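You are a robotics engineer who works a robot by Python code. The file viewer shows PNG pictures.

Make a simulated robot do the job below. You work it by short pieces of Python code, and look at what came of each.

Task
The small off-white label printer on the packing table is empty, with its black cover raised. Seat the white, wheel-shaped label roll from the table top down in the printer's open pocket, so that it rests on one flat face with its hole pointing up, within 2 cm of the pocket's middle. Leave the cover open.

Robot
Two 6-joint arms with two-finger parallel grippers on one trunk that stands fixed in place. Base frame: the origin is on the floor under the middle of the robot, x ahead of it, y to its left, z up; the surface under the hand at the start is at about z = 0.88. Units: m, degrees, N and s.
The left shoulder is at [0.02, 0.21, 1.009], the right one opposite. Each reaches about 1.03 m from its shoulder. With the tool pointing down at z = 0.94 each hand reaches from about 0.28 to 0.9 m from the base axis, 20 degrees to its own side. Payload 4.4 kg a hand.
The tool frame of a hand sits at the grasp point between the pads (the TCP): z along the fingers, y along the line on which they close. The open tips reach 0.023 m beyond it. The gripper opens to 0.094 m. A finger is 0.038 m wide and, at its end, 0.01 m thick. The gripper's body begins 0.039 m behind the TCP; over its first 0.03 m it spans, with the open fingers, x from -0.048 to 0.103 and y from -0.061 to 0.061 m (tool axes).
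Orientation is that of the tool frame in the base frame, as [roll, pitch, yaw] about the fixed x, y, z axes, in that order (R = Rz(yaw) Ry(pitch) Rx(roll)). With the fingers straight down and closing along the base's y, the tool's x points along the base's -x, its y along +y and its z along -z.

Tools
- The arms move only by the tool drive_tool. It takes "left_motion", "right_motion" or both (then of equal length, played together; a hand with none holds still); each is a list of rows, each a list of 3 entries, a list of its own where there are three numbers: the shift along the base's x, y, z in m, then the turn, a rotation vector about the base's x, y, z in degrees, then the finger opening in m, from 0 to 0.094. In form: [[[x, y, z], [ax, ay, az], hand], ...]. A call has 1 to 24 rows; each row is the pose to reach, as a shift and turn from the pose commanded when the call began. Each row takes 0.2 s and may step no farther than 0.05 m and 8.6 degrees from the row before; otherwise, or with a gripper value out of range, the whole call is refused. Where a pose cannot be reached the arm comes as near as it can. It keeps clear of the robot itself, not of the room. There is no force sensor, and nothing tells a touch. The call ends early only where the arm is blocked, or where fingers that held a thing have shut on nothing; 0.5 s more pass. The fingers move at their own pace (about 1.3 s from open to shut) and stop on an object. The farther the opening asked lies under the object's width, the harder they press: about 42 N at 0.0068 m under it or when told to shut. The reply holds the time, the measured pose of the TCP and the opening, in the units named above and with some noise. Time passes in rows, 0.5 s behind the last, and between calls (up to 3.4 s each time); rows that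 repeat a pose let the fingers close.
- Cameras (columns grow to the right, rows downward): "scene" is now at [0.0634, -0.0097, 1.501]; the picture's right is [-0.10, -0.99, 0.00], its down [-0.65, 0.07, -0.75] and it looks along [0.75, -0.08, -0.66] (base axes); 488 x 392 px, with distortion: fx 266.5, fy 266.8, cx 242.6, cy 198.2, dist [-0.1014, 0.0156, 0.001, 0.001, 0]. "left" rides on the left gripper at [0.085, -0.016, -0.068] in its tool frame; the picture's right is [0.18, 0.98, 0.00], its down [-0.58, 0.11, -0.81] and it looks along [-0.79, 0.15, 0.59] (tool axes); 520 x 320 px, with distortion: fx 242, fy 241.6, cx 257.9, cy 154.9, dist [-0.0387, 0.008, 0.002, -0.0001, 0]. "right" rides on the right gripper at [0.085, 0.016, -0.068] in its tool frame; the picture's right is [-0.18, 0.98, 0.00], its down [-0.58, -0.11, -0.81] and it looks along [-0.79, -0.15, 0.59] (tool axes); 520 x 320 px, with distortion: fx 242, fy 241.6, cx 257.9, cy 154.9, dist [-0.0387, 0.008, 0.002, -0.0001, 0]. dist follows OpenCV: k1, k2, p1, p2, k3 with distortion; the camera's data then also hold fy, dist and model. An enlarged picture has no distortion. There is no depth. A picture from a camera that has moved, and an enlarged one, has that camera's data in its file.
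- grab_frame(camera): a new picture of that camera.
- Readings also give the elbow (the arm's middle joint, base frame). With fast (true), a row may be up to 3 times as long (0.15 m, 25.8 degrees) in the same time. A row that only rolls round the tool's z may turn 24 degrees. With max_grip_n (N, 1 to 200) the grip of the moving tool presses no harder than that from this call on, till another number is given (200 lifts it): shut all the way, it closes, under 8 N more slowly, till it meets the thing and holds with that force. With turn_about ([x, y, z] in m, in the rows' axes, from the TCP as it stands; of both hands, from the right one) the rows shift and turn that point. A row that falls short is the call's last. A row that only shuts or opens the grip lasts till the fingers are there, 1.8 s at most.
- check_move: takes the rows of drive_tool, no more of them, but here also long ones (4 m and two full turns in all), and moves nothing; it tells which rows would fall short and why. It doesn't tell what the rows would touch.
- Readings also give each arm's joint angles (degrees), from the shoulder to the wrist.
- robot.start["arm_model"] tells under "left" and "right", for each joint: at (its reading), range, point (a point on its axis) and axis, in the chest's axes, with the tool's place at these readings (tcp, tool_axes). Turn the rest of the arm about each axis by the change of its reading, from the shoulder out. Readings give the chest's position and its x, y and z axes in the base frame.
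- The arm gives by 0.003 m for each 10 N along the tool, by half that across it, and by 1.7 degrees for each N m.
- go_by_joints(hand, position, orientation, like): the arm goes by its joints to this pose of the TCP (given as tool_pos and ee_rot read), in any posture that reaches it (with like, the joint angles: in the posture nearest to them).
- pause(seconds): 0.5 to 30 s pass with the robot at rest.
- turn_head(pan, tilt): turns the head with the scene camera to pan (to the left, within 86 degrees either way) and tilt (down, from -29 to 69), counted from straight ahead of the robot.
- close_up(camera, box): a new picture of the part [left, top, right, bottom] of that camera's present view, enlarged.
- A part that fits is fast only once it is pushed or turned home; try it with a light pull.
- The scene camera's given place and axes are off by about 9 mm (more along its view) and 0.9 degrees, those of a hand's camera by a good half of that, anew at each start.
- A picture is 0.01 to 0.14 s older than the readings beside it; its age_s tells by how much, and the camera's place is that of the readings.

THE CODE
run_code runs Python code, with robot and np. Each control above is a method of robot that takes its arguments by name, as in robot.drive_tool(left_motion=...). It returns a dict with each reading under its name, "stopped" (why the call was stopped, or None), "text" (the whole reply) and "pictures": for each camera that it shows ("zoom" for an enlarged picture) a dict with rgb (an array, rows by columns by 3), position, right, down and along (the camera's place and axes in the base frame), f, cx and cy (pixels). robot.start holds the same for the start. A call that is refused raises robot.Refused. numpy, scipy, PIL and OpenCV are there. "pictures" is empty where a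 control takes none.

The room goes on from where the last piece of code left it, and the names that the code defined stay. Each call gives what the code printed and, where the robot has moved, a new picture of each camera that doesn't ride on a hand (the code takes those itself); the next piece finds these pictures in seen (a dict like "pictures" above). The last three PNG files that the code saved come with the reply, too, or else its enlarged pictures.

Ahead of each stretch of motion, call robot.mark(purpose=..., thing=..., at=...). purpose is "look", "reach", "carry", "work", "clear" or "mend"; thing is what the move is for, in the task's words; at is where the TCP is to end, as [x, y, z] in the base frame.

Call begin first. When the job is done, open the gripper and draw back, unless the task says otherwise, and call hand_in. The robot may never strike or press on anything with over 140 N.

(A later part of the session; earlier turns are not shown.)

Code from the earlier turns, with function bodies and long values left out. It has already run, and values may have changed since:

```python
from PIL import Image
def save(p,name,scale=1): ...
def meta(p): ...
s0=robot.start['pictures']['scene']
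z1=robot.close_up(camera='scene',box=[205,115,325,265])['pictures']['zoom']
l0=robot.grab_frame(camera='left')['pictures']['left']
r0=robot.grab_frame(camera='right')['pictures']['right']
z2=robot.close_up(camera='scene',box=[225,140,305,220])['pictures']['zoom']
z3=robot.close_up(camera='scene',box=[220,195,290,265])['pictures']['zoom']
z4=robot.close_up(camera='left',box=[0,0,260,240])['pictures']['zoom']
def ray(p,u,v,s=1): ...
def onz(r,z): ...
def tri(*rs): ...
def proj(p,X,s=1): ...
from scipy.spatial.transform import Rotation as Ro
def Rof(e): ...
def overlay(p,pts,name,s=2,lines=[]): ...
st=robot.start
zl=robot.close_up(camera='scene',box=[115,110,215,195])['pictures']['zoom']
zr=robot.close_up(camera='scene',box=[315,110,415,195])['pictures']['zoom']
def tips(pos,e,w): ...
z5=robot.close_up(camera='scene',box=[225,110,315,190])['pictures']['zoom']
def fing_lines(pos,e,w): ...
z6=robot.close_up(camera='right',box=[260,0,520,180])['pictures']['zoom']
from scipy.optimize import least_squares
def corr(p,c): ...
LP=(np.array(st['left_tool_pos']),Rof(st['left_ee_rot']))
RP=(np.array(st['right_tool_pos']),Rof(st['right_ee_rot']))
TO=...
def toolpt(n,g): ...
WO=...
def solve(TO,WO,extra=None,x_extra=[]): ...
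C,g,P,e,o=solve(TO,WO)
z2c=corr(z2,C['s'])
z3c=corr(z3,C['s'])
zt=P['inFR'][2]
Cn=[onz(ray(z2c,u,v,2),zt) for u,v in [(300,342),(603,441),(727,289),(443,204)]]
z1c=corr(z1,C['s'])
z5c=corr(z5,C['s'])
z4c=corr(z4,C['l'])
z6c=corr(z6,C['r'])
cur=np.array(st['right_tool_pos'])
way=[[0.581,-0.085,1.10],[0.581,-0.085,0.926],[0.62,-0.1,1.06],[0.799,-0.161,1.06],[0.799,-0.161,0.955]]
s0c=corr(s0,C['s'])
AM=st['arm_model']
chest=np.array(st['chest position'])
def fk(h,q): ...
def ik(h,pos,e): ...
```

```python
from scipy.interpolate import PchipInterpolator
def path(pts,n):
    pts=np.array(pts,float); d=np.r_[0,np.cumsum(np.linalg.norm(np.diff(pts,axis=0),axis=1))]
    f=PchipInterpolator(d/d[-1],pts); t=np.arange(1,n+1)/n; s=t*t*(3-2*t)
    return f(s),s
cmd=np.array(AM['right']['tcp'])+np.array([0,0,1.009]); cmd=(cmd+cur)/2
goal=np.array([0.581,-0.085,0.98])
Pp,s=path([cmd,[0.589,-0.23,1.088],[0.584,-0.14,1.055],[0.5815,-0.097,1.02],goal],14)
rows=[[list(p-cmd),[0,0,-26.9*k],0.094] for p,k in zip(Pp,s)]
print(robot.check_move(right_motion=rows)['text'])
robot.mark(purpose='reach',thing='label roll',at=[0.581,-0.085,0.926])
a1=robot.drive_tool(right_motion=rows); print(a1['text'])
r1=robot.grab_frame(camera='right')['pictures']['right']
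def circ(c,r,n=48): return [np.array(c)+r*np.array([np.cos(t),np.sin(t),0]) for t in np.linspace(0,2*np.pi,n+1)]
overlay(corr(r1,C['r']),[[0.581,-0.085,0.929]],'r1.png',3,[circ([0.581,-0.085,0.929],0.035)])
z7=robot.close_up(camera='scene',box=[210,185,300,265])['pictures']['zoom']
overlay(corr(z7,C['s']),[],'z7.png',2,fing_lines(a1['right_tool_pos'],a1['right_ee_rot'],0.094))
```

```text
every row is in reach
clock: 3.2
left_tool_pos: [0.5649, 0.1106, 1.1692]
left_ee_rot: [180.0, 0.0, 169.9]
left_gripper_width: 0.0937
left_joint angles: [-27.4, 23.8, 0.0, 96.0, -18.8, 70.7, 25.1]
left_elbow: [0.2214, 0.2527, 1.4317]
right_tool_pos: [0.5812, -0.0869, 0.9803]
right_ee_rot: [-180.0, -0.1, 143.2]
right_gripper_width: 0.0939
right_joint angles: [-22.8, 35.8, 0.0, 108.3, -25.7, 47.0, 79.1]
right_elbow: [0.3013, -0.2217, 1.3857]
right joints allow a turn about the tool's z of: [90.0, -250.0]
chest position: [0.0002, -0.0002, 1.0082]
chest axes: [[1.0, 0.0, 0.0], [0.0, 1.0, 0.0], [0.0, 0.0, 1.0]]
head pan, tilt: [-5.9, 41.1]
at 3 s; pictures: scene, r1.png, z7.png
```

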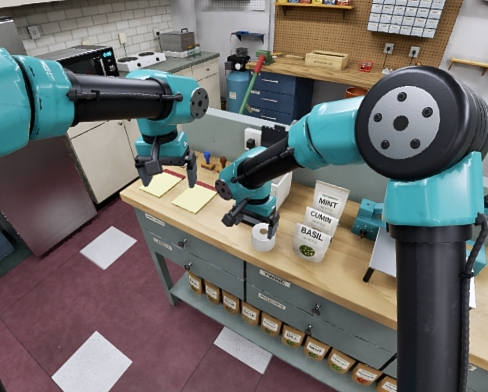

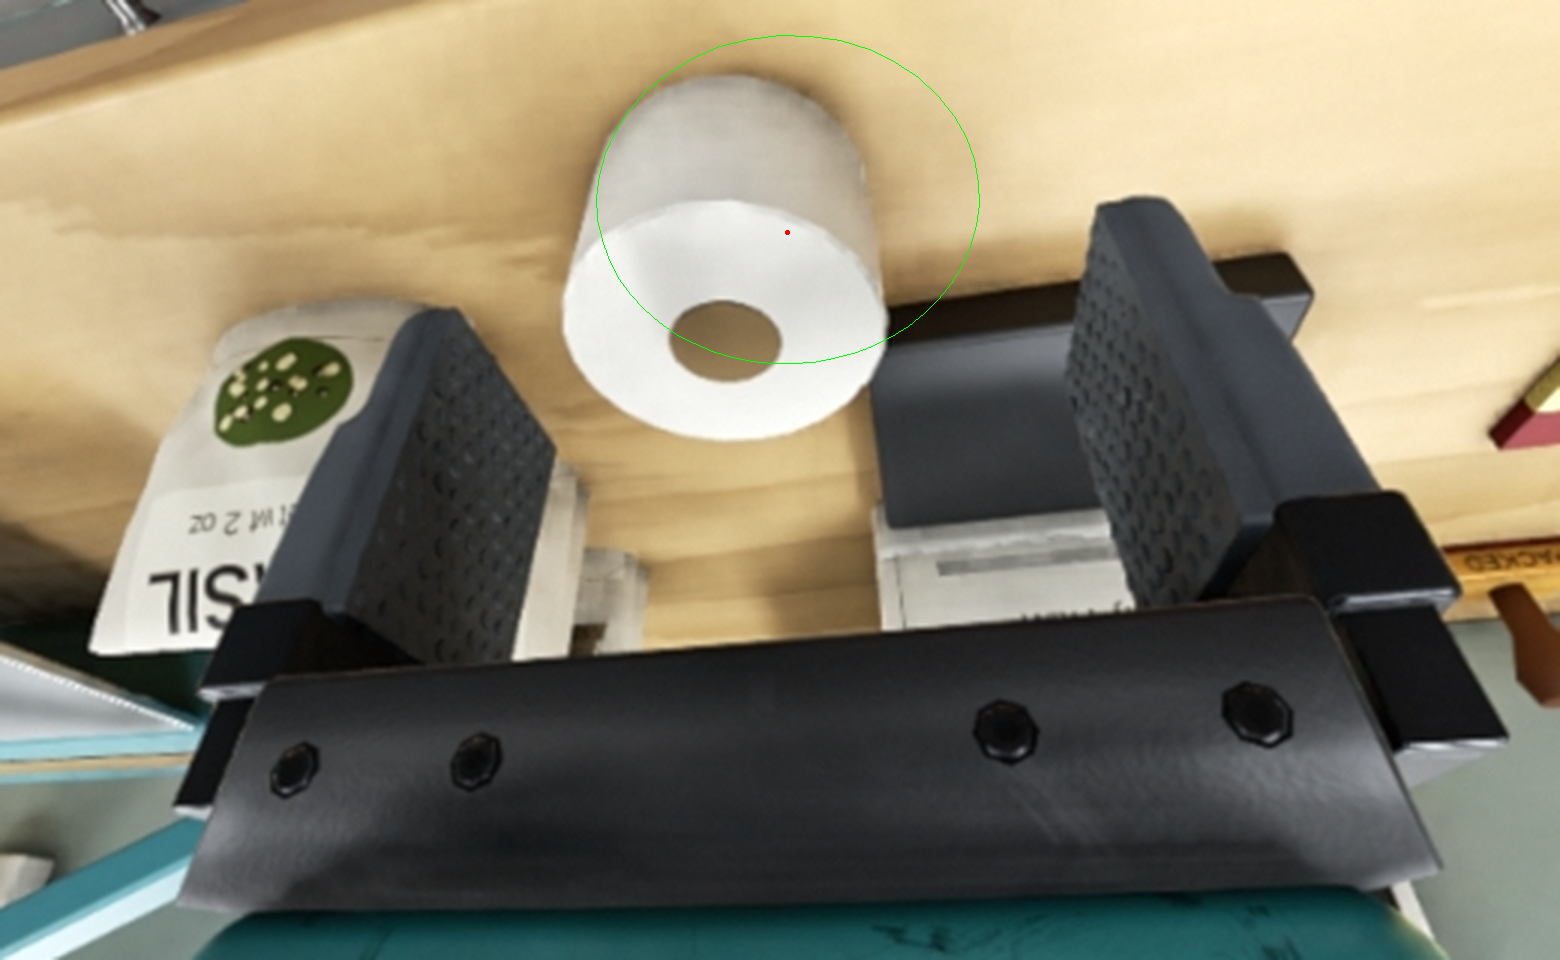

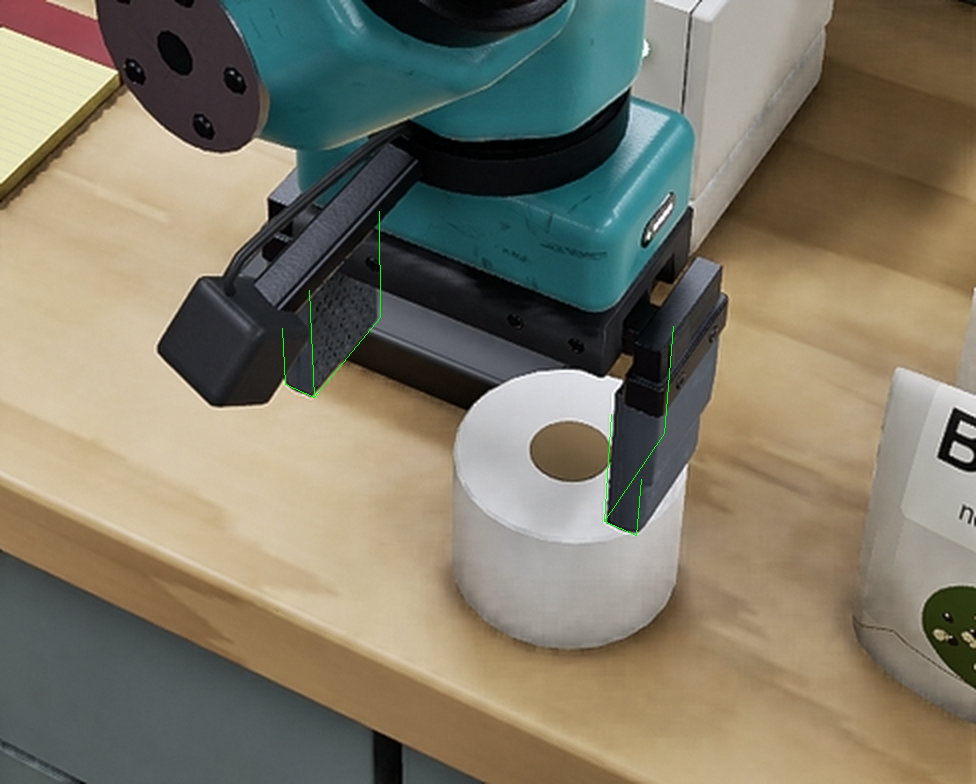

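```python
r1c=corr(r1,C['r']); z7c=corr(z7,C['s'])
print('hole',tri(ray(r1c,725,343,3),ray(z7c,570,450,2)))
r2=robot.grab_frame(camera='right')['pictures']['right']
g2=robot.grab_frame(camera='scene'); s2=g2['pictures']['scene']; print(g2['text'])
print(np.abs(r2['rgb'].astype(int)-r1['rgb']).mean())
a=np.concatenate([s0['rgb'][130:330,150:400],s2['rgb'][130:330,150:400]],1)
Image.fromarray(a.astype(np.uint8)).resize((1500,600),Image.LANCZOS).save('cmp.png')
overlay(corr(r2,C['r']),list(P.values()),'r2.png',3)
print(proj(z7c,np.array([P['seamtop'],P['seambot'],P['led']]),2))
```

```text
hole (array([ 0.5889, -0.113 ,  0.9313]), [0.0002, 0.0002])
taken
15.737706330128205
[[691.4281  13.7455]
 [675.9028 195.2849]
 [637.298   45.8441]]
at 3 s; pictures: cmp.png, r2.png
```

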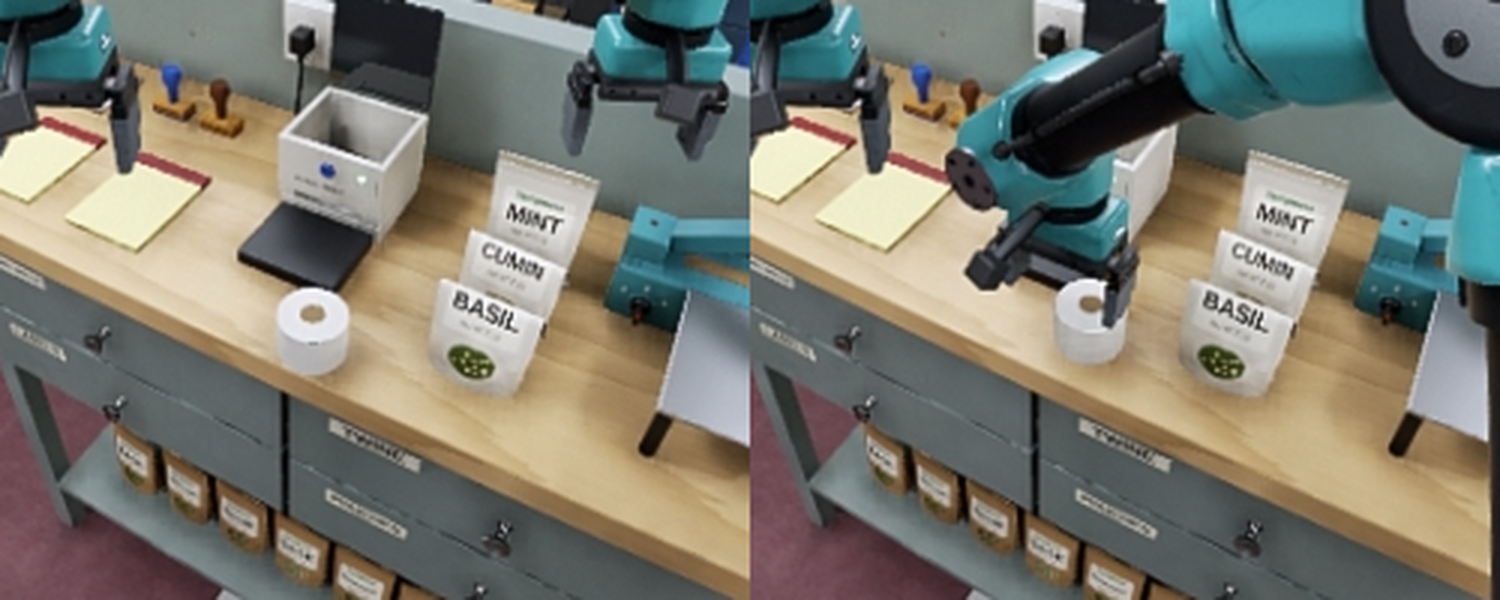

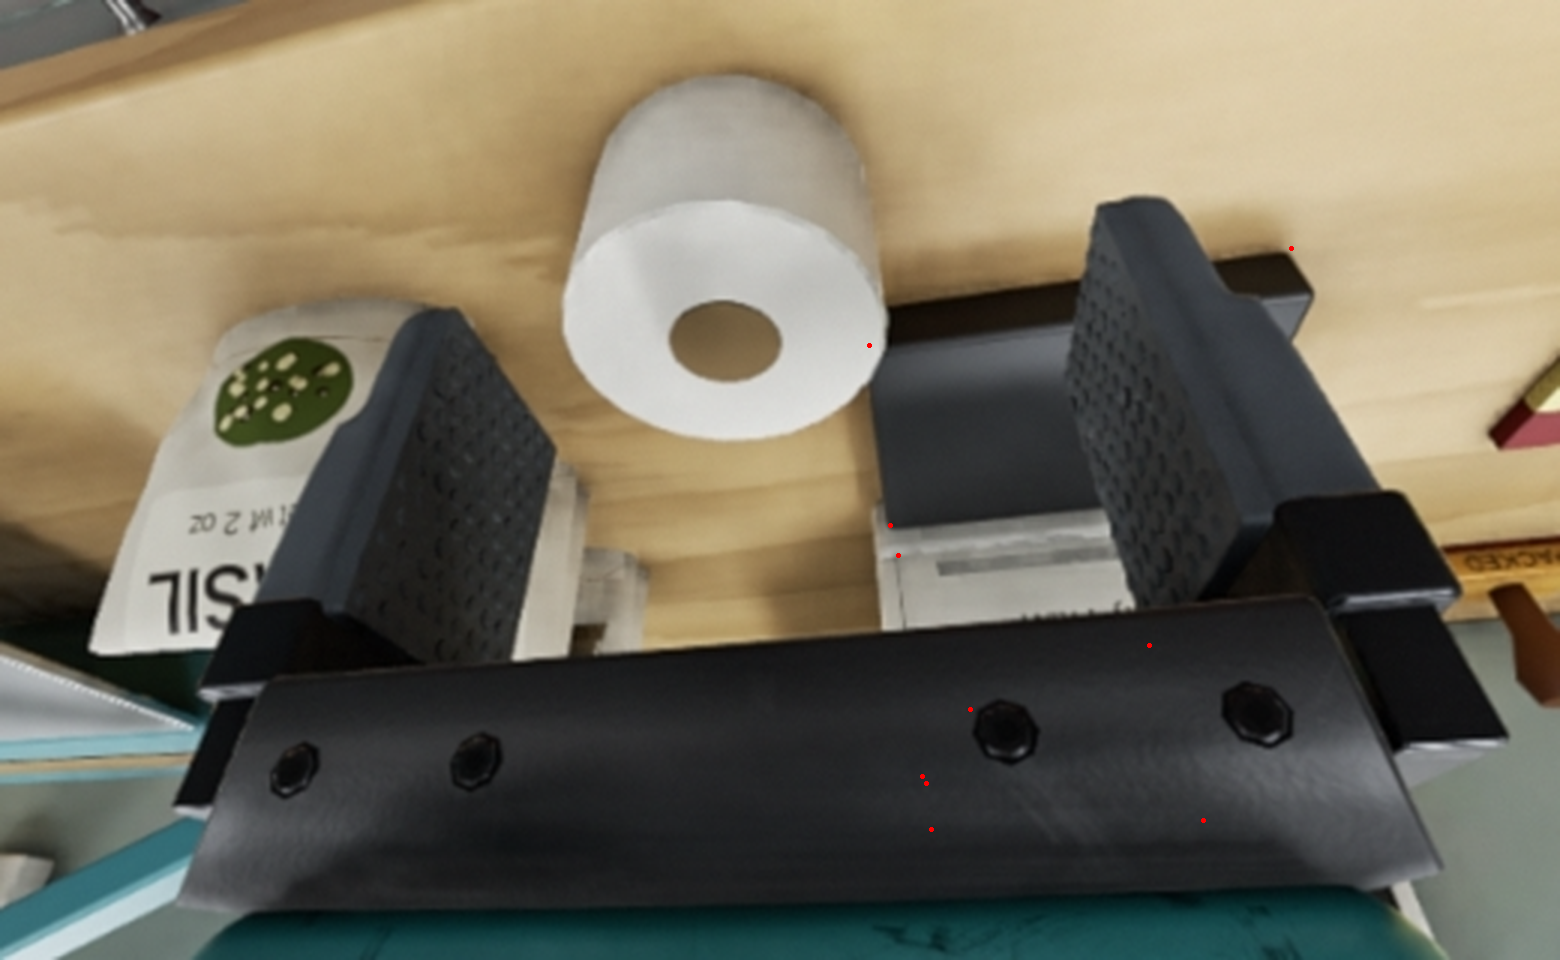

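```python
RP1=(np.array(a1['right_tool_pos']),Rof(a1['right_ee_rot']))
TO2=TO+[('s',z7,2,RP1,'o+',372,262),('s',z7,2,RP1,'i-',515,320),('s',z7,2,RP1,'o-',576,345),('s',z7,2,RP1,'n+',313,394),('s',z7,2,RP1,'n-',606,519)]
WO['seambot'].append(('r',r1,3,898,558)); WO['trayBR'].append(('r',r1,3,888,527)); WO['trayFLb'].append(('r',r1,3,1288,253))
WO['hole']=[('r',r1,3,725,343),('s',z7,2,570,450)]
WO['trayFL']=[('r',r1,3,1314,293),('s',z3,2,200,205),('l',z4,2,515,197)]
C,g,P,e,o=solve(TO2,WO)
for k in C: print(k,C[k][:3],np.degrees(C[k][3:]))
for k in P: print(k,P[k])
print(np.abs(o.fun).max(),o.cost)
r1c=corr(r1,C['r']); z7c=corr(z7,C['s']); z2c=corr(z2,C['s'])
h=P['hole']
print('radius',[np.linalg.norm(onz(ray(r1c,u,v,3),h[2])-h).round(4) for u,v in [(563,320),(888,322),(725,200),(730,440)]])
for z in (0.876,0.88,0.884): print(z,np.linalg.norm((onz(ray(r1c,730,74,3),z)-h)[:2]),np.linalg.norm((onz(ray(z7c,568,648,2),z)-h)[:2]))
zt=0.988
Cn=np.array([onz(ray(z2c,u,v,2),zt) for u,v in [(300,342),(603,441),(727,289),(443,204)]])
print(Cn,Cn.mean(0))
Co=np.array([onz(ray(z2c,u,v,2),zt) for u,v in [(270,347),(609,461),(757,281),(434,185)]])
print(Co,Co.mean(0),[np.linalg.norm(Co[i]-Co[(i+1)%4]) for i in range(4)])
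print('basil TR',tri(ray(r1c,91,653,3),ray(corr(z1,C['s']),417,318)))
```

```text
s [-0.005  -0.0078  0.0063] [ 0.6979 -0.4424  0.6876]
l [-0.0063 -0.0008 -0.0024] [-0.0845 -0.3175 -0.0281]
r [-0.0006 -0.0033  0.0044] [-0.1386  0.0193  0.3043]
led [ 0.7283 -0.1573  0.9704]
seamtop [ 0.7186 -0.1722  0.9898]
seambot [ 0.7193 -0.1719  0.911 ]
inFR [ 0.7254 -0.1761  0.9905]
inBL [ 0.875  -0.1479  0.9893]
inBR [ 0.8086 -0.238   0.9877]
floorBL [ 0.8739 -0.1476  0.9131]
trayFR [ 0.6395 -0.114   0.8977]
trayFLb [ 0.7099 -0.0209  0.8817]
trayBR [ 0.7167 -0.1724  0.8987]
hole [ 0.5891 -0.1131  0.9314]
trayFL [ 0.7104 -0.0208  0.8975]
13.941754922749114 28.616542672376823
radius [np.float64(0.0338), np.float64(0.0345), np.float64(0.0348), np.float64(0.0335)]
0.876 0.03061003955820906 0.02965131242609557
0.88 0.03249337176041139 0.032809996827593155
0.884 0.034377842845952876 0.03597090665959084
[[ 0.7957 -0.0859  0.988 ]
 [ 0.7282 -0.1773  0.988 ]
 [ 0.8087 -0.238   0.988 ]
 [ 0.8759 -0.1481  0.988 ]] [ 0.8021 -0.1623  0.988 ]
[[ 0.794  -0.0753  0.988 ]
 [ 0.7176 -0.177   0.988 ]
 [ 0.8123 -0.2496  0.988 ]
 [ 0.8893 -0.1468  0.988 ]] [ 0.8033 -0.1622  0.988 ] [np.float64(0.1272145249849465), np.float64(0.11930047389586425), np.float64(0.12849235692052116), np.float64(0.11906763951487646)]
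basil TR (array([ 0.5103, -0.2811,  0.9726]), [0.0004, 0.0004])
at 3 s; pictures: none, as the robot has not moved
```

```python
TO2=[t if not (t[1] is z7 and t[4]=='o+') else t[:4]+('i+',)+t[5:] for t in TO2]
C,g,P,e,o=solve(TO2,WO); print(np.abs(o.fun).max(),o.cost)
for k in P: print(k,P[k])
cur=np.array(a1['right_tool_pos']); h=P['hole']; goal=np.array([h[0],h[1],0.928])
Pp,s=path([cur,[0.587,-0.106,0.973],[h[0],h[1],0.957],goal],7)
robot.mark(purpose='reach',thing='label roll',at=list(goal))
a2=robot.drive_tool(right_motion=[[list(p-cur),[0,0,0],0.094] for p in Pp]); print(a2['text'])
r3=robot.grab_frame(camera='right')['pictures']['right']
overlay(corr(r3,C['r']),[h],'r3.png',2,[circ(h,0.034)])
z8=robot.close_up(camera='scene',box=[220,190,310,270])['pictures']['zoom']; save(z8,'z8.png',2)
```

```text
1.4684053386818274 11.396382491338922
led [ 0.7282 -0.1573  0.9702]
seamtop [ 0.7185 -0.1722  0.9897]
seambot [ 0.7191 -0.1718  0.9108]
inFR [ 0.7253 -0.1761  0.9904]
inBL [ 0.8752 -0.1478  0.9888]
inBR [ 0.8083 -0.2379  0.9877]
floorBL [ 0.8741 -0.1475  0.9125]
trayFR [ 0.6394 -0.1141  0.8974]
trayFLb [ 0.7096 -0.0208  0.8817]
trayBR [ 0.7165 -0.1724  0.8986]
hole [ 0.5892 -0.1133  0.9311]
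trayFL [ 0.71   -0.0207  0.8976]
clock: 5.1
left_tool_pos: [0.565, 0.1106, 1.1692]
left_ee_rot: [180.0, 0.0, 169.9]
left_gripper_width: 0.0937
left_joint angles: [-27.4, 23.8, 0.0, 96.0, -18.8, 70.7, 25.1]
left_elbow: [0.2214, 0.2527, 1.4317]
right_tool_pos: [0.5896, -0.1136, 0.9261]
right_ee_rot: [-180.0, -0.1, 143.2]
right_gripper_width: 0.0939
right_joint angles: [-18.3, 39.1, 0.0, 110.6, -29.9, 41.0, 79.6]
right_elbow: [0.3274, -0.2316, 1.3613]
right joints allow a turn about the tool's z of: [90.0, -250.0]
chest position: [0.0002, -0.0002, 1.0082]
chest axes: [[1.0, 0.0, 0.0], [0.0, 1.0, 0.0], [0.0, 0.0, 1.0]]
head pan, tilt: [-5.9, 41.1]
at 5 s; pictures: scene, r3.png, z8.png
```

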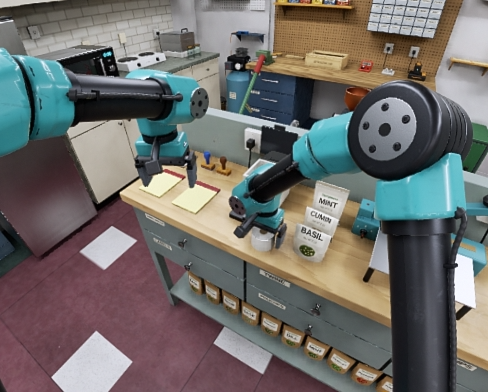

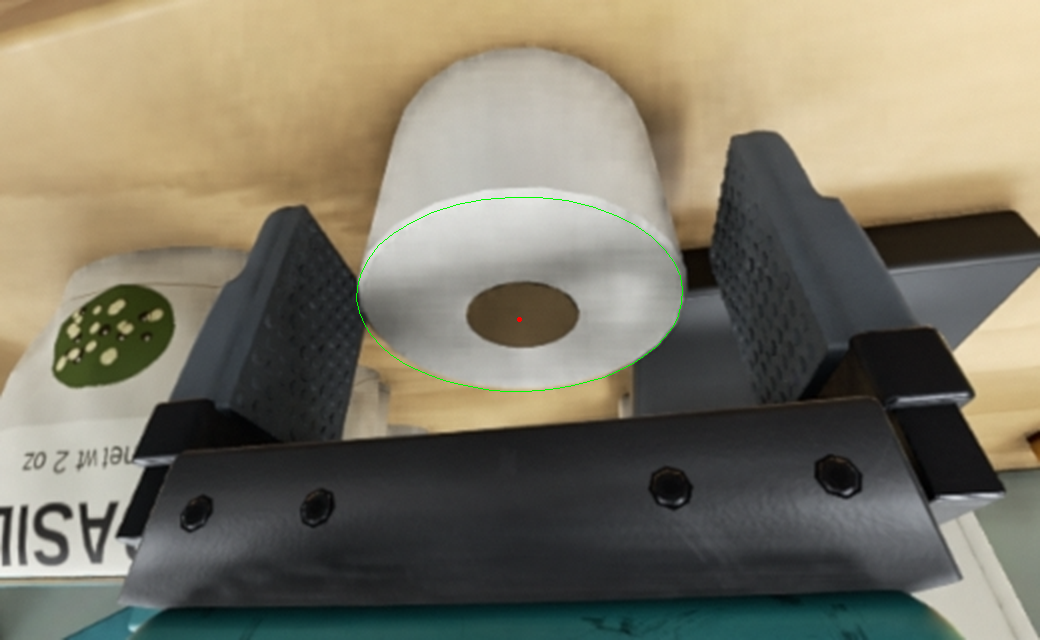

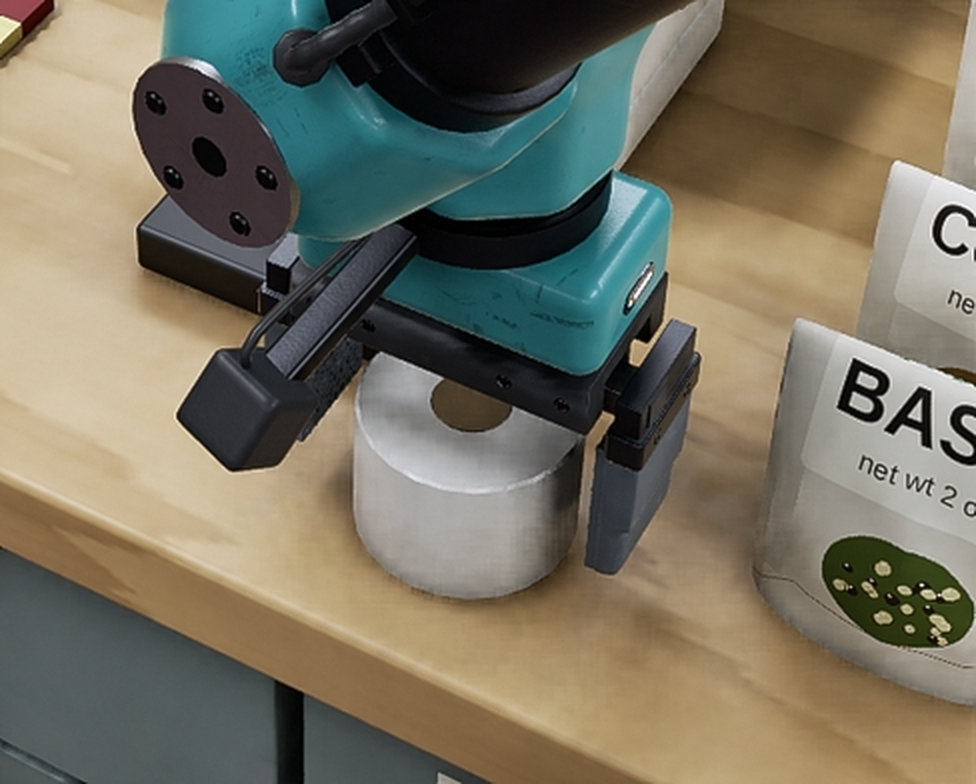

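```python
robot.mark(purpose='reach',thing='label roll',at=list(a2['right_tool_pos']))
a3=robot.drive_tool(right_motion=[[[0,0,0],[0,0,0],0.0]],max_grip_n=25); print(a3['right_gripper_width'],a3['right_tool_pos'],a3['stopped'])
if 0.062<a3['right_gripper_width']<0.073:
    cur=np.array(a3['right_tool_pos']); goal=np.array([0.800,-0.162,1.06])
    Pp,s=path([cur,[0.592,-0.114,0.97],[0.63,-0.122,1.045],[0.70,-0.138,1.072],[0.77,-0.155,1.071],goal],16)
    rows=[[list(p-cur),[0,0,0],0.0] for p in Pp]
    t=robot.check_move(right_motion=rows)['text']; print(t)
    if 'every row' in t:
        robot.mark(purpose='carry',thing='label roll',at=[0.800,-0.162,0.956])
        a4=robot.drive_tool(right_motion=rows); print(a4['text'])
        r4=robot.grab_frame(camera='right')['pictures']['right']
        def rect(c,yaw,d,w,z):
            v=np.array([np.cos(np.radians(yaw)),np.sin(np.radians(yaw)),0]);u=np.array([-v[1],v[0],0])
            return [np.array([c[0],c[1],z])+a*d/2*v+b*w/2*u for a,b in[(-1,-1),(-1,1),(1,1),(1,-1),(-1,-1)]]
        LL=[rect(goal,-36.9,0.103,0.113,0.989),rect(goal,-36.9,0.103,0.113,0.912)]
        overlay(corr(r4,C['r']),[],'r4.png',3,LL)
        z9=robot.close_up(camera='scene',box=[215,120,325,215])['pictures']['zoom']
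        overlay(corr(z9,C['s']),[],'z9.png',2,LL[:1]+fing_lines(a4['right_tool_pos'],a4['right_ee_rot'],a4['right_gripper_width']))
```

```text
0.0687 [0.5895, -0.1134, 0.9261] None
every row is in reach
clock: 9.9
left_tool_pos: [0.5651, 0.1105, 1.1691]
left_ee_rot: [180.0, 0.0, 169.9]
left_gripper_width: 0.0937
left_joint angles: [-27.4, 23.8, 0.0, 96.0, -18.8, 70.7, 25.1]
left_elbow: [0.2214, 0.2527, 1.4317]
right_tool_pos: [0.8011, -0.1624, 1.0612]
right_ee_rot: [-180.0, -0.1, 143.2]
right_gripper_width: 0.0689
right_joint angles: [-13.8, 56.6, 0.0, 47.2, -19.7, 81.8, 54.5]
right_elbow: [0.4195, -0.1941, 1.2528]
right joints allow a turn about the tool's z of: [110.0, -220.0]
chest position: [0.0003, -0.0002, 1.0082]
chest axes: [[1.0, -0.0001, -0.0001], [0.0001, 1.0, 0.0], [0.0001, 0.0, 1.0]]
head pan, tilt: [-5.9, 41.1]
at 10 s; pictures: scene, r4.png, z9.png
```

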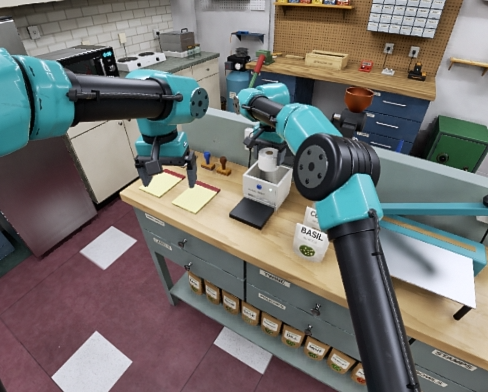

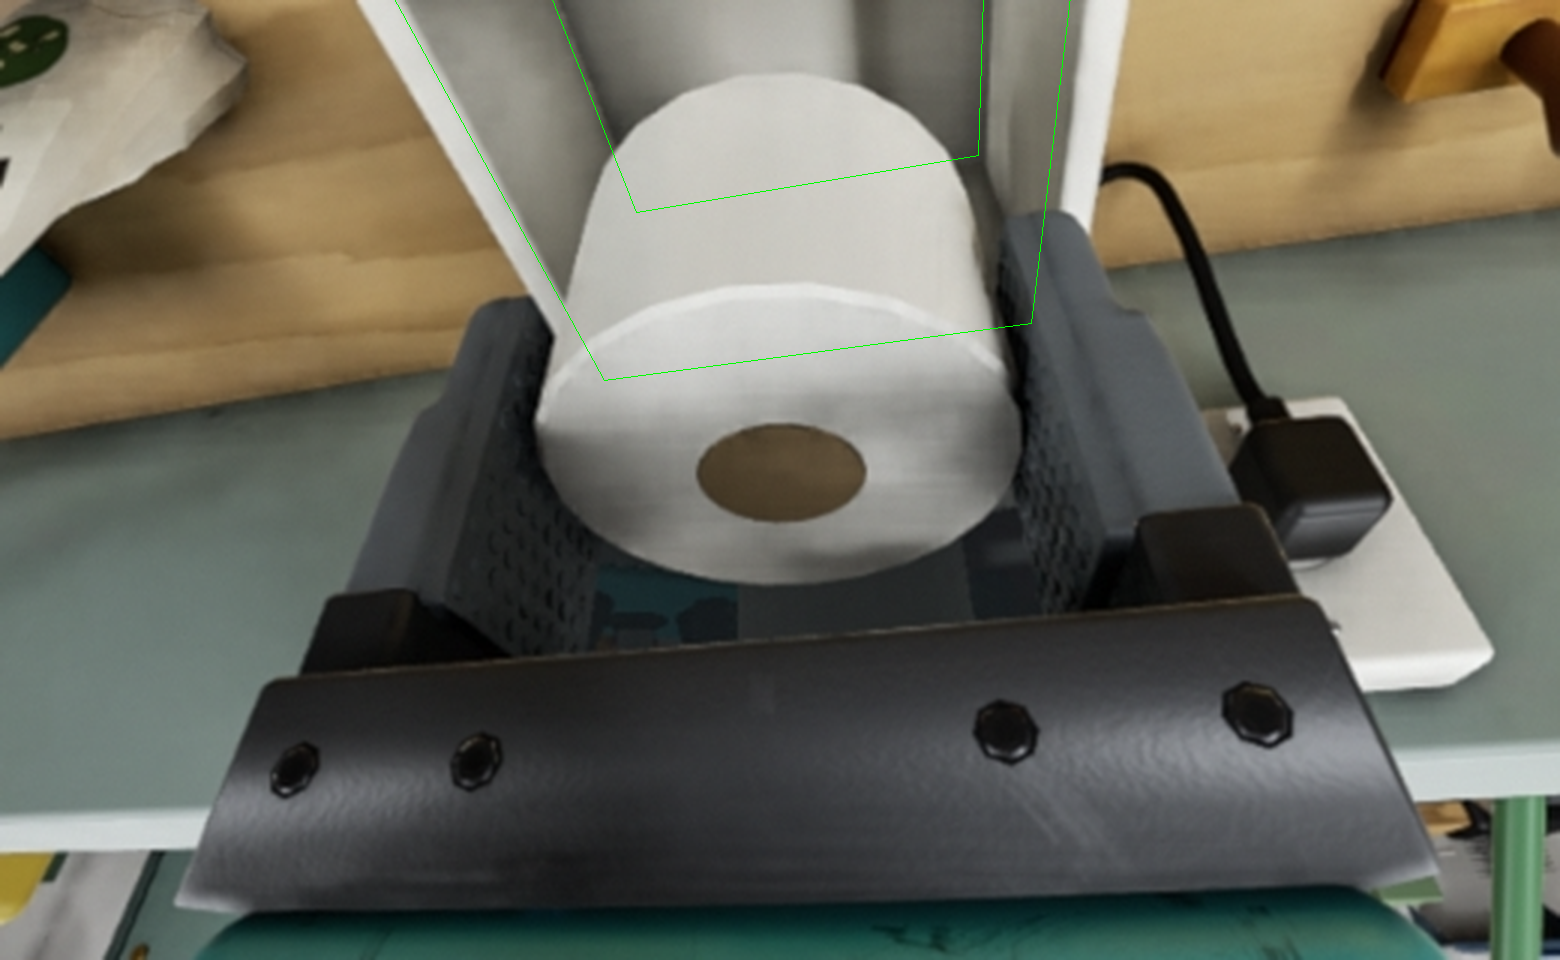

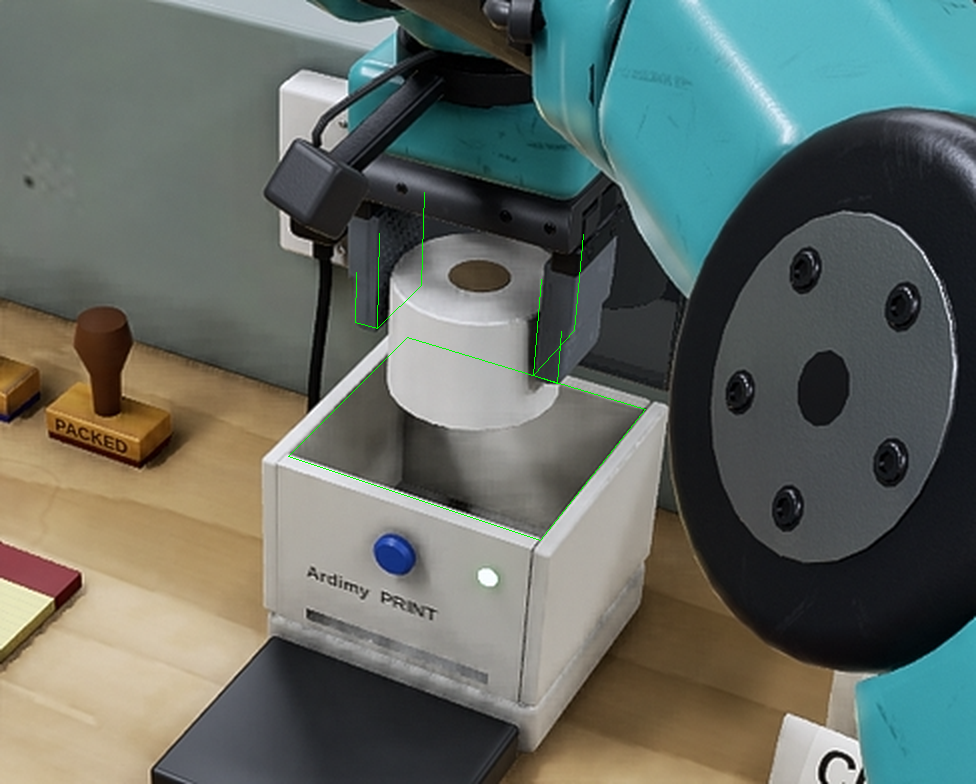

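```python
cur=np.array(a4['right_tool_pos']); goal=np.array([0.8005,-0.161,0.957])
Pp,s=path([cur,[goal[0],goal[1],1.03],goal],10)
robot.mark(purpose='carry',thing='label roll',at=list(goal))
a5=robot.drive_tool(right_motion=[[list(p-cur),[0,0,0],0.0] for p in Pp]); print(a5['text'])
r5=robot.grab_frame(camera='right')['pictures']['right']
LL=[rect(goal,-36.9,0.103,0.115,0.989),rect(goal,-36.9,0.103,0.115,0.912)]
overlay(corr(r5,C['r']),[],'r5.png',3,[])
z10=robot.close_up(camera='scene',box=[215,120,325,215])['pictures']['zoom']; save(z10,'z10.png',2)
```

```text
clock: 12.4
left_tool_pos: [0.565, 0.1106, 1.1692]
left_ee_rot: [180.0, 0.0, 169.9]
left_gripper_width: 0.0937
left_joint angles: [-27.4, 23.8, 0.0, 96.0, -18.8, 70.7, 25.1]
left_elbow: [0.2214, 0.2527, 1.4317]
right_tool_pos: [0.7981, -0.1589, 0.9568]
right_ee_rot: [-180.0, -0.1, 143.2]
right_gripper_width: 0.0689
right_joint angles: [-11.5, 58.7, 0.0, 58.1, -21.2, 68.8, 57.0]
right_elbow: [0.4313, -0.2043, 1.2334]
right joints allow a turn about the tool's z of: [110.0, -230.0]
chest position: [0.0002, -0.0002, 1.0082]
chest axes: [[1.0, 0.0, 0.0], [0.0, 1.0, 0.0], [0.0, 0.0, 1.0]]
head pan, tilt: [-5.9, 41.1]
at 12 s; pictures: scene, r5.png, z10.png
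```

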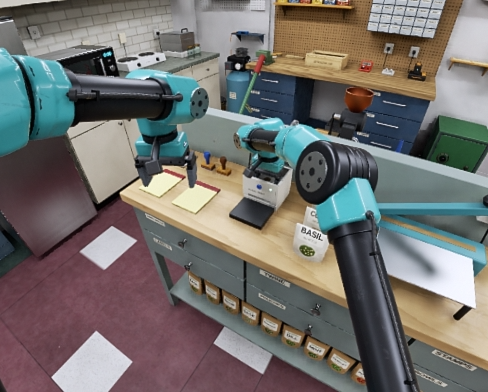

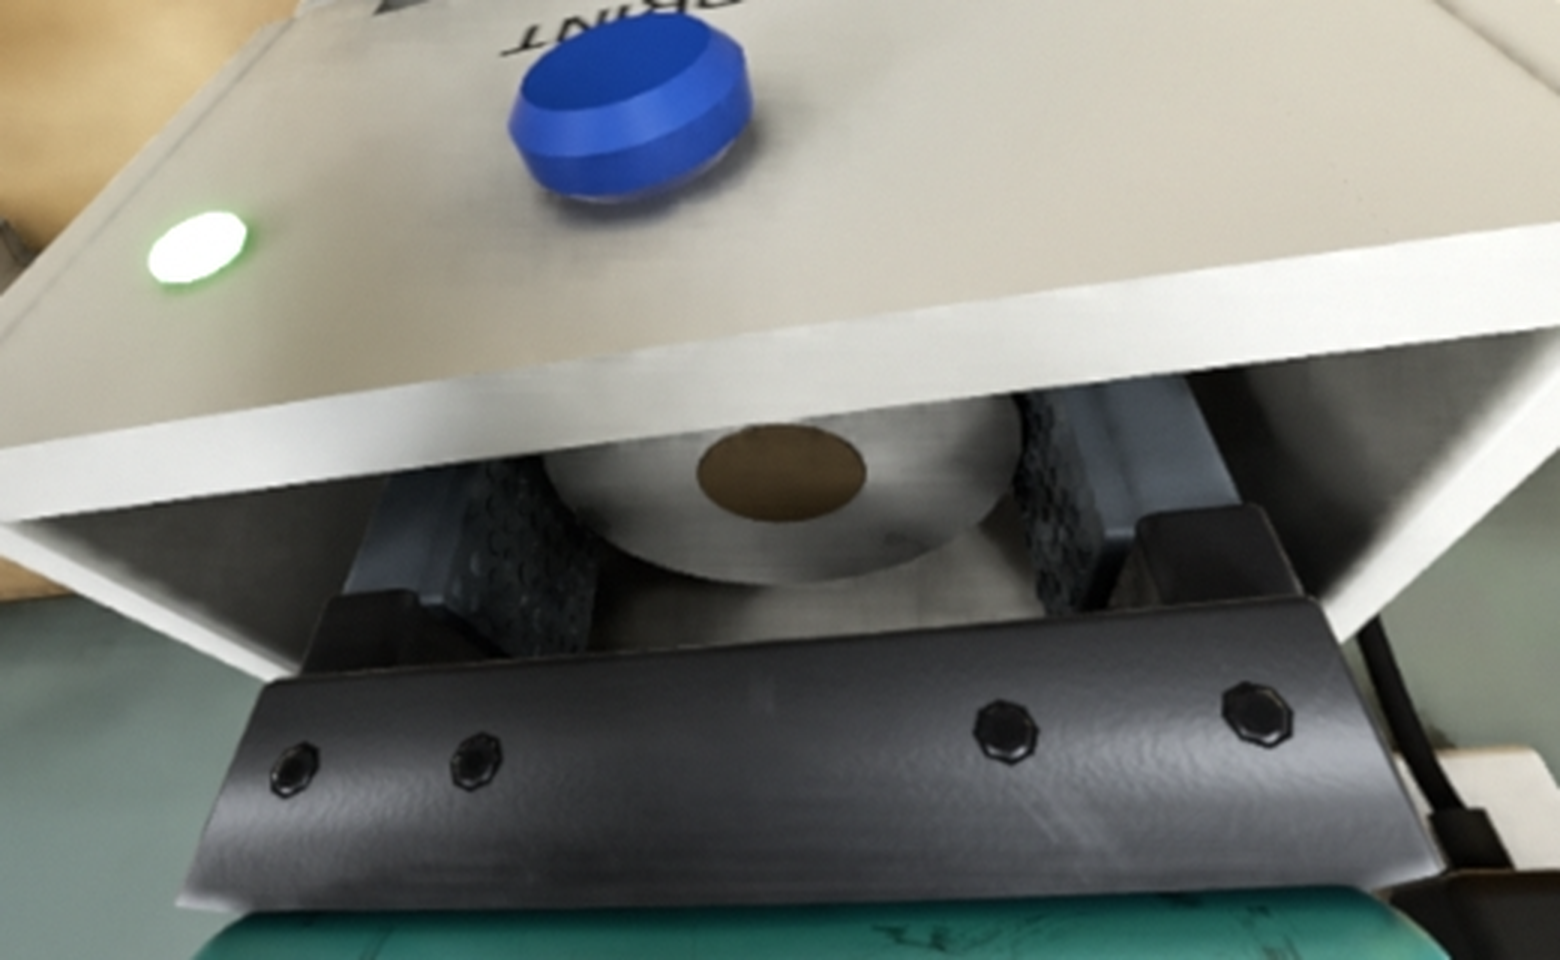

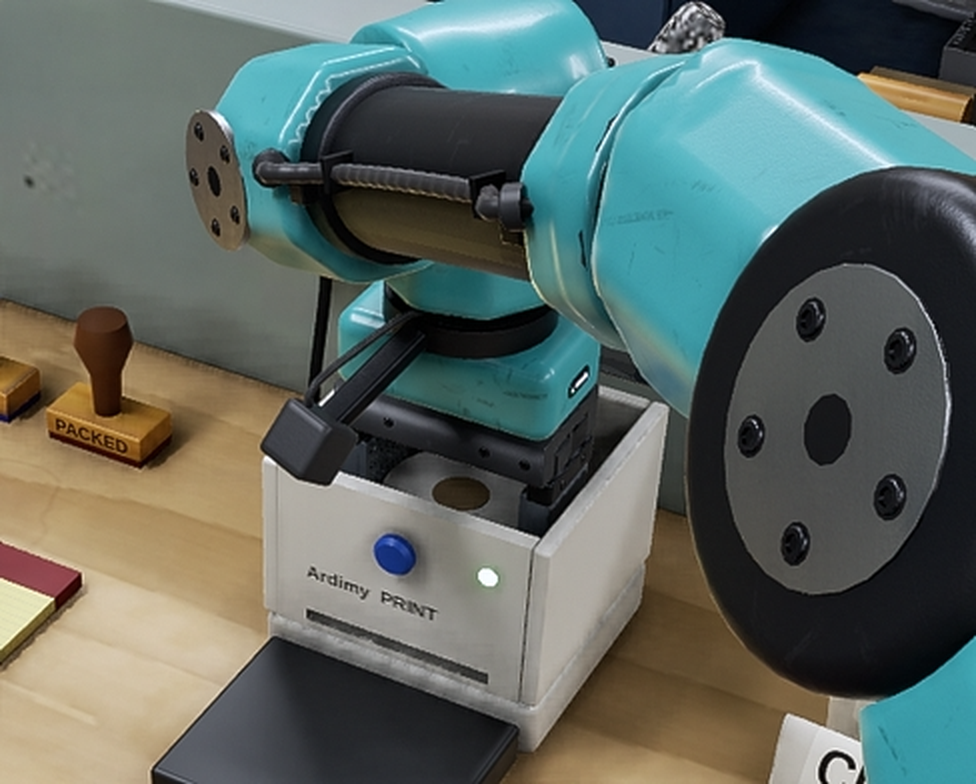

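```python
r5c=corr(r5,C['r']); T5=np.array(a5['right_tool_pos']); R5=Rof(a5['right_ee_rot'])
for z in (0.987,0.989,0.991):
    A_=[R5.T@(onz(ray(r5c,u,v,3),z)-T5) for u,v in[(15,521),(1550,328),(295,668),(1322,600)]]
    print(z,np.array(A_))
z10c=corr(z10,C['s'])
print('led',tri(ray(r5c,198,247,3),ray(z10c,488,577,2),ray(corr(z6,C['r']),958,232,2)))
r4c=corr(r4,C['r'])
for z in (0.908,0.912,0.916):
    print(z,[(R5.T@(onz(ray(r4c,u,v,3),z)-T5))[1].round(4) for u,v in[(549,2),(607,148),(993,2),(988,160)]])
print([(R5.T@(onz(ray(r4c,u,v,3),0.989)-T5))[1].round(4) for u,v in[(397,2),(560,295),(1086,2),(1062,205)]])
```

```text
0.987 [[ 0.0414 -0.0634 -0.0301]
 [ 0.0419  0.0592 -0.0301]
 [ 0.004  -0.0641 -0.0302]
 [ 0.0002  0.0612 -0.0302]]
0.989 [[ 0.0439 -0.0588 -0.0321]
 [ 0.0443  0.0567 -0.0321]
 [ 0.0086 -0.0594 -0.0322]
 [ 0.005   0.0585 -0.0322]]
0.991 [[ 0.0463 -0.0542 -0.0341]
 [ 0.0466  0.0541 -0.0341]
 [ 0.0132 -0.0548 -0.0342]
 [ 0.0098  0.0558 -0.0342]]
led (array([ 0.7294, -0.1576,  0.9697]), [0.0015, 0.0005, 0.0012])
0.908 [np.float64(-0.0604), np.float64(-0.0605), np.float64(0.0584), np.float64(0.0588)]
0.912 [np.float64(-0.059), np.float64(-0.0591), np.float64(0.0576), np.float64(0.058)]
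0.916 [np.float64(-0.0576), np.float64(-0.0577), np.float64(0.0568), np.float64(0.0572)]
[np.float64(-0.0577), np.float64(-0.0572), np.float64(0.0579), np.float64(0.0585)]
at 12 s; pictures: none, as the robot has not moved
```

```python
cur=T5.copy(); goal=np.array([0.745,-0.14,1.125])
Pp,s=path([cur,cur+[0,0,0.04],cur+[0,0,0.085],[0.782,-0.153,1.092],goal],11)
rows=[[[0,0,0],[0,0,0],0.078]]+[[list(p-cur),[0,0,0],0.078 if p[2]<1.06 else 0.094] for p in Pp]
robot.mark(purpose='clear',thing='label roll',at=list(goal))
a6=robot.drive_tool(right_motion=rows); print(a6['text'])
r6=robot.grab_frame(camera='right')['pictures']['right']
overlay(corr(r6,C['r']),[[0.8005,-0.161,0.9615]],'r6.png',3,[])
z11=robot.close_up(camera='scene',box=[215,120,325,215])['pictures']['zoom']; save(z11,'z11.png',2)
l1=robot.close_up(camera='left',box=[0,0,260,240])['pictures']['zoom']; save(l1,'l1.png',2)
```

```text
clock: 15.5
left_tool_pos: [0.5649, 0.1106, 1.1692]
left_ee_rot: [180.0, 0.0, 169.9]
left_gripper_width: 0.0937
left_joint angles: [-27.4, 23.8, 0.0, 96.0, -18.8, 70.7, 25.1]
left_elbow: [0.2214, 0.2527, 1.4317]
right_tool_pos: [0.745, -0.1391, 1.1264]
right_ee_rot: [179.9, 0.0, 143.2]
right_gripper_width: 0.0937
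right_joint angles: [-18.1, 46.5, 0.0, 59.5, -19.3, 81.0, 59.2]
right_elbow: [0.3673, -0.2018, 1.3239]
right joints allow a turn about the tool's z of: [110.0, -230.0]
chest position: [0.0001, -0.0002, 1.0082]
chest axes: [[1.0, 0.0, 0.0001], [0.0, 1.0, 0.0], [-0.0001, 0.0, 1.0]]
head pan, tilt: [-5.9, 41.1]
at 15 s; pictures: scene, r6.png, z11.png, l1.png
```

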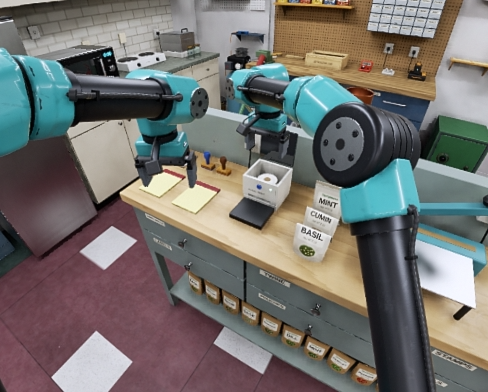

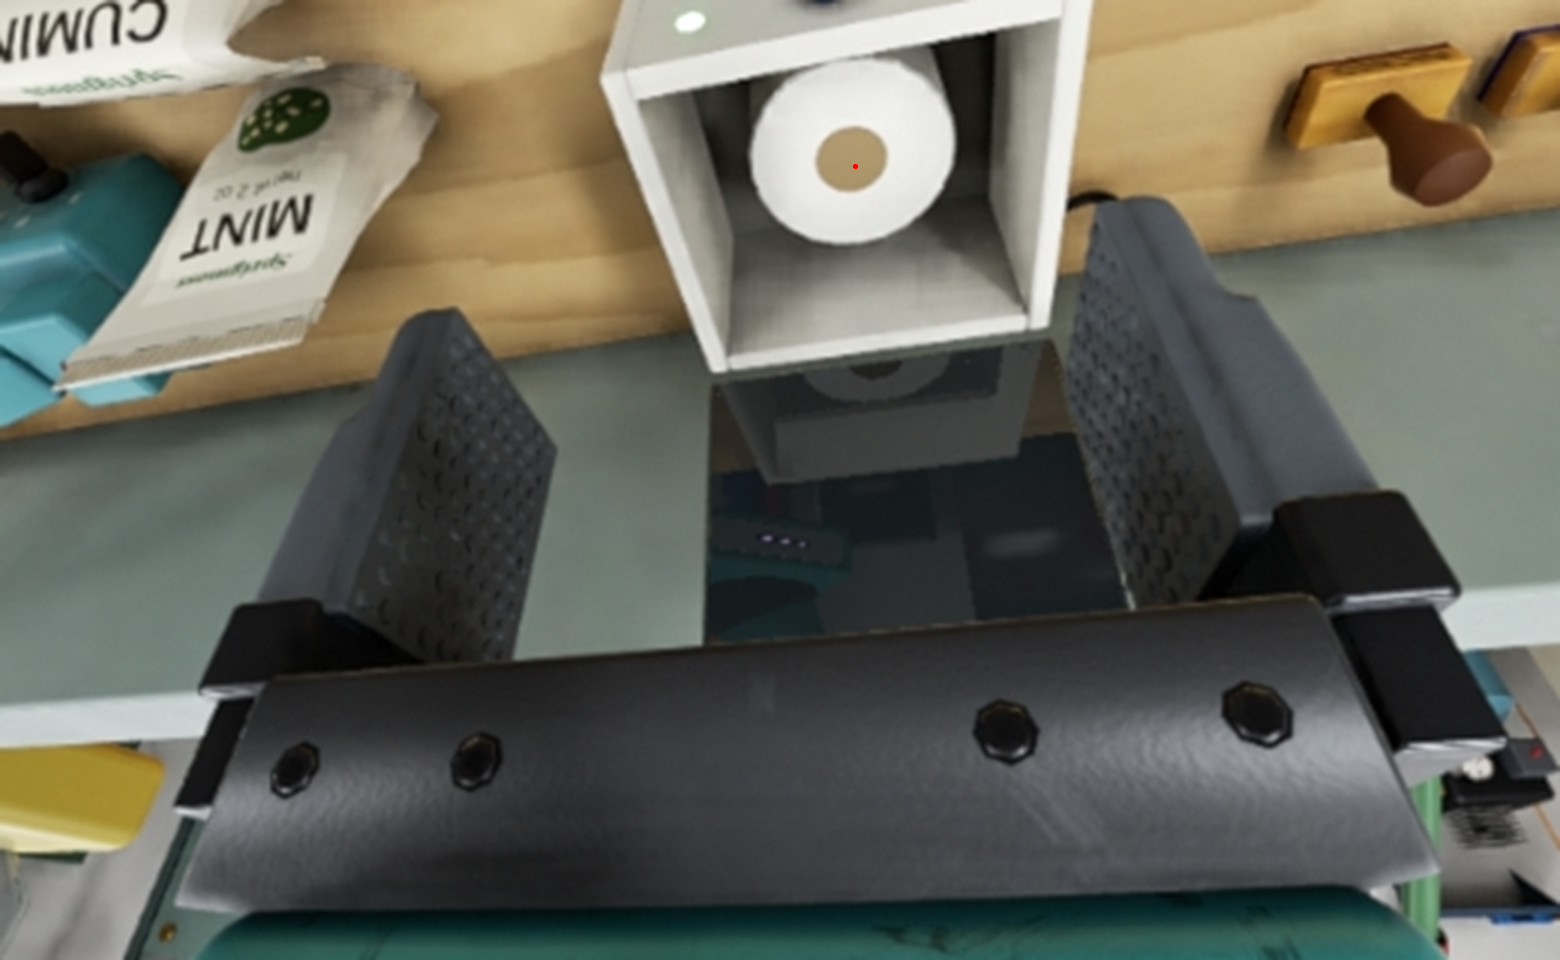

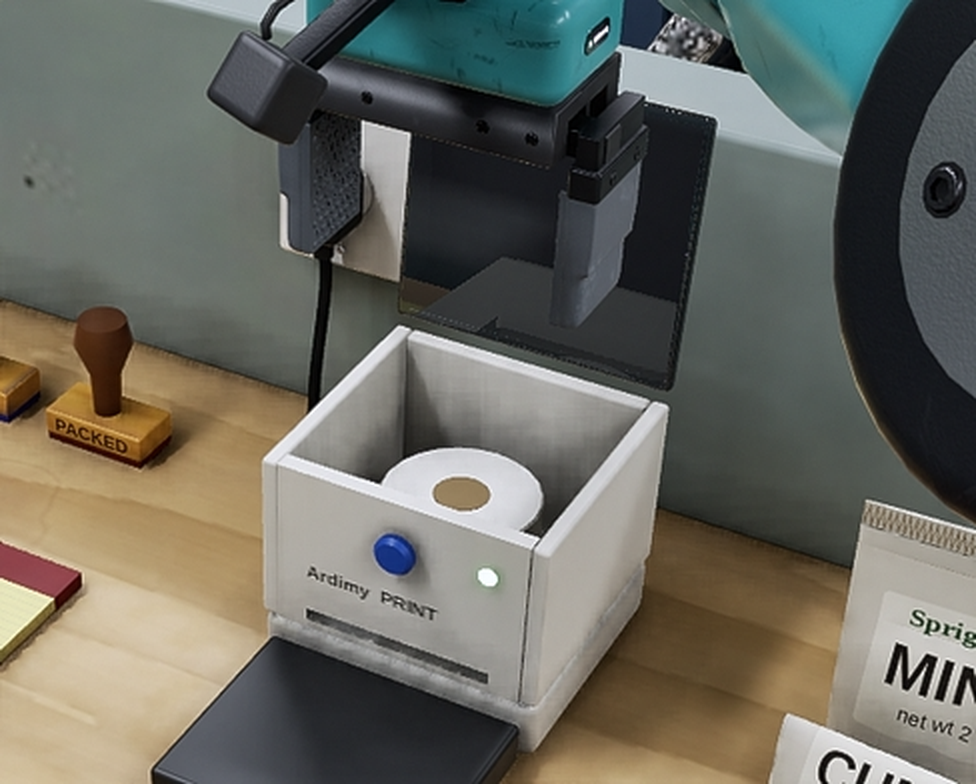

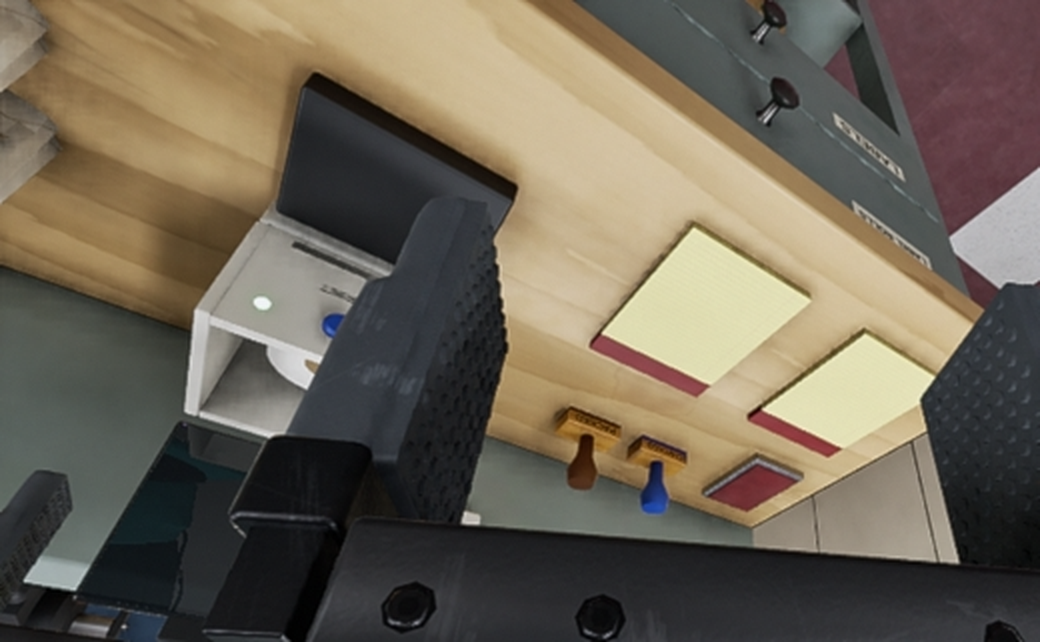

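```python
r6c=corr(r6,C['r']); z11c=corr(z11,C['s'])
H,err=tri(ray(r6c,851,160,3),ray(z11c,461,493,2))
K=np.array([tri(ray(r6c,*a,3),ray(z11c,*b,2))[0] for a,b in[((637,100),(542,537)),((1060,16),(289,456)),((1026,315),(408,339)),((729,355),(647,408))]])
print(H,err,K,K.mean(0),np.linalg.norm((H-K.mean(0))[:2]))
```

```text
[ 0.7983 -0.1603  0.9599] [0.0007, 0.0007] [[ 0.7266 -0.1775  0.9893]
 [ 0.795  -0.0864  0.9875]
 [ 0.8796 -0.1496  0.9859]
 [ 0.8104 -0.2395  0.9877]] [ 0.8029 -0.1633  0.9876] 0.005464659184249324
at 15 s; pictures: none, as the robot has not moved
```

Request:
hand_in()

```text
Handed in.
```

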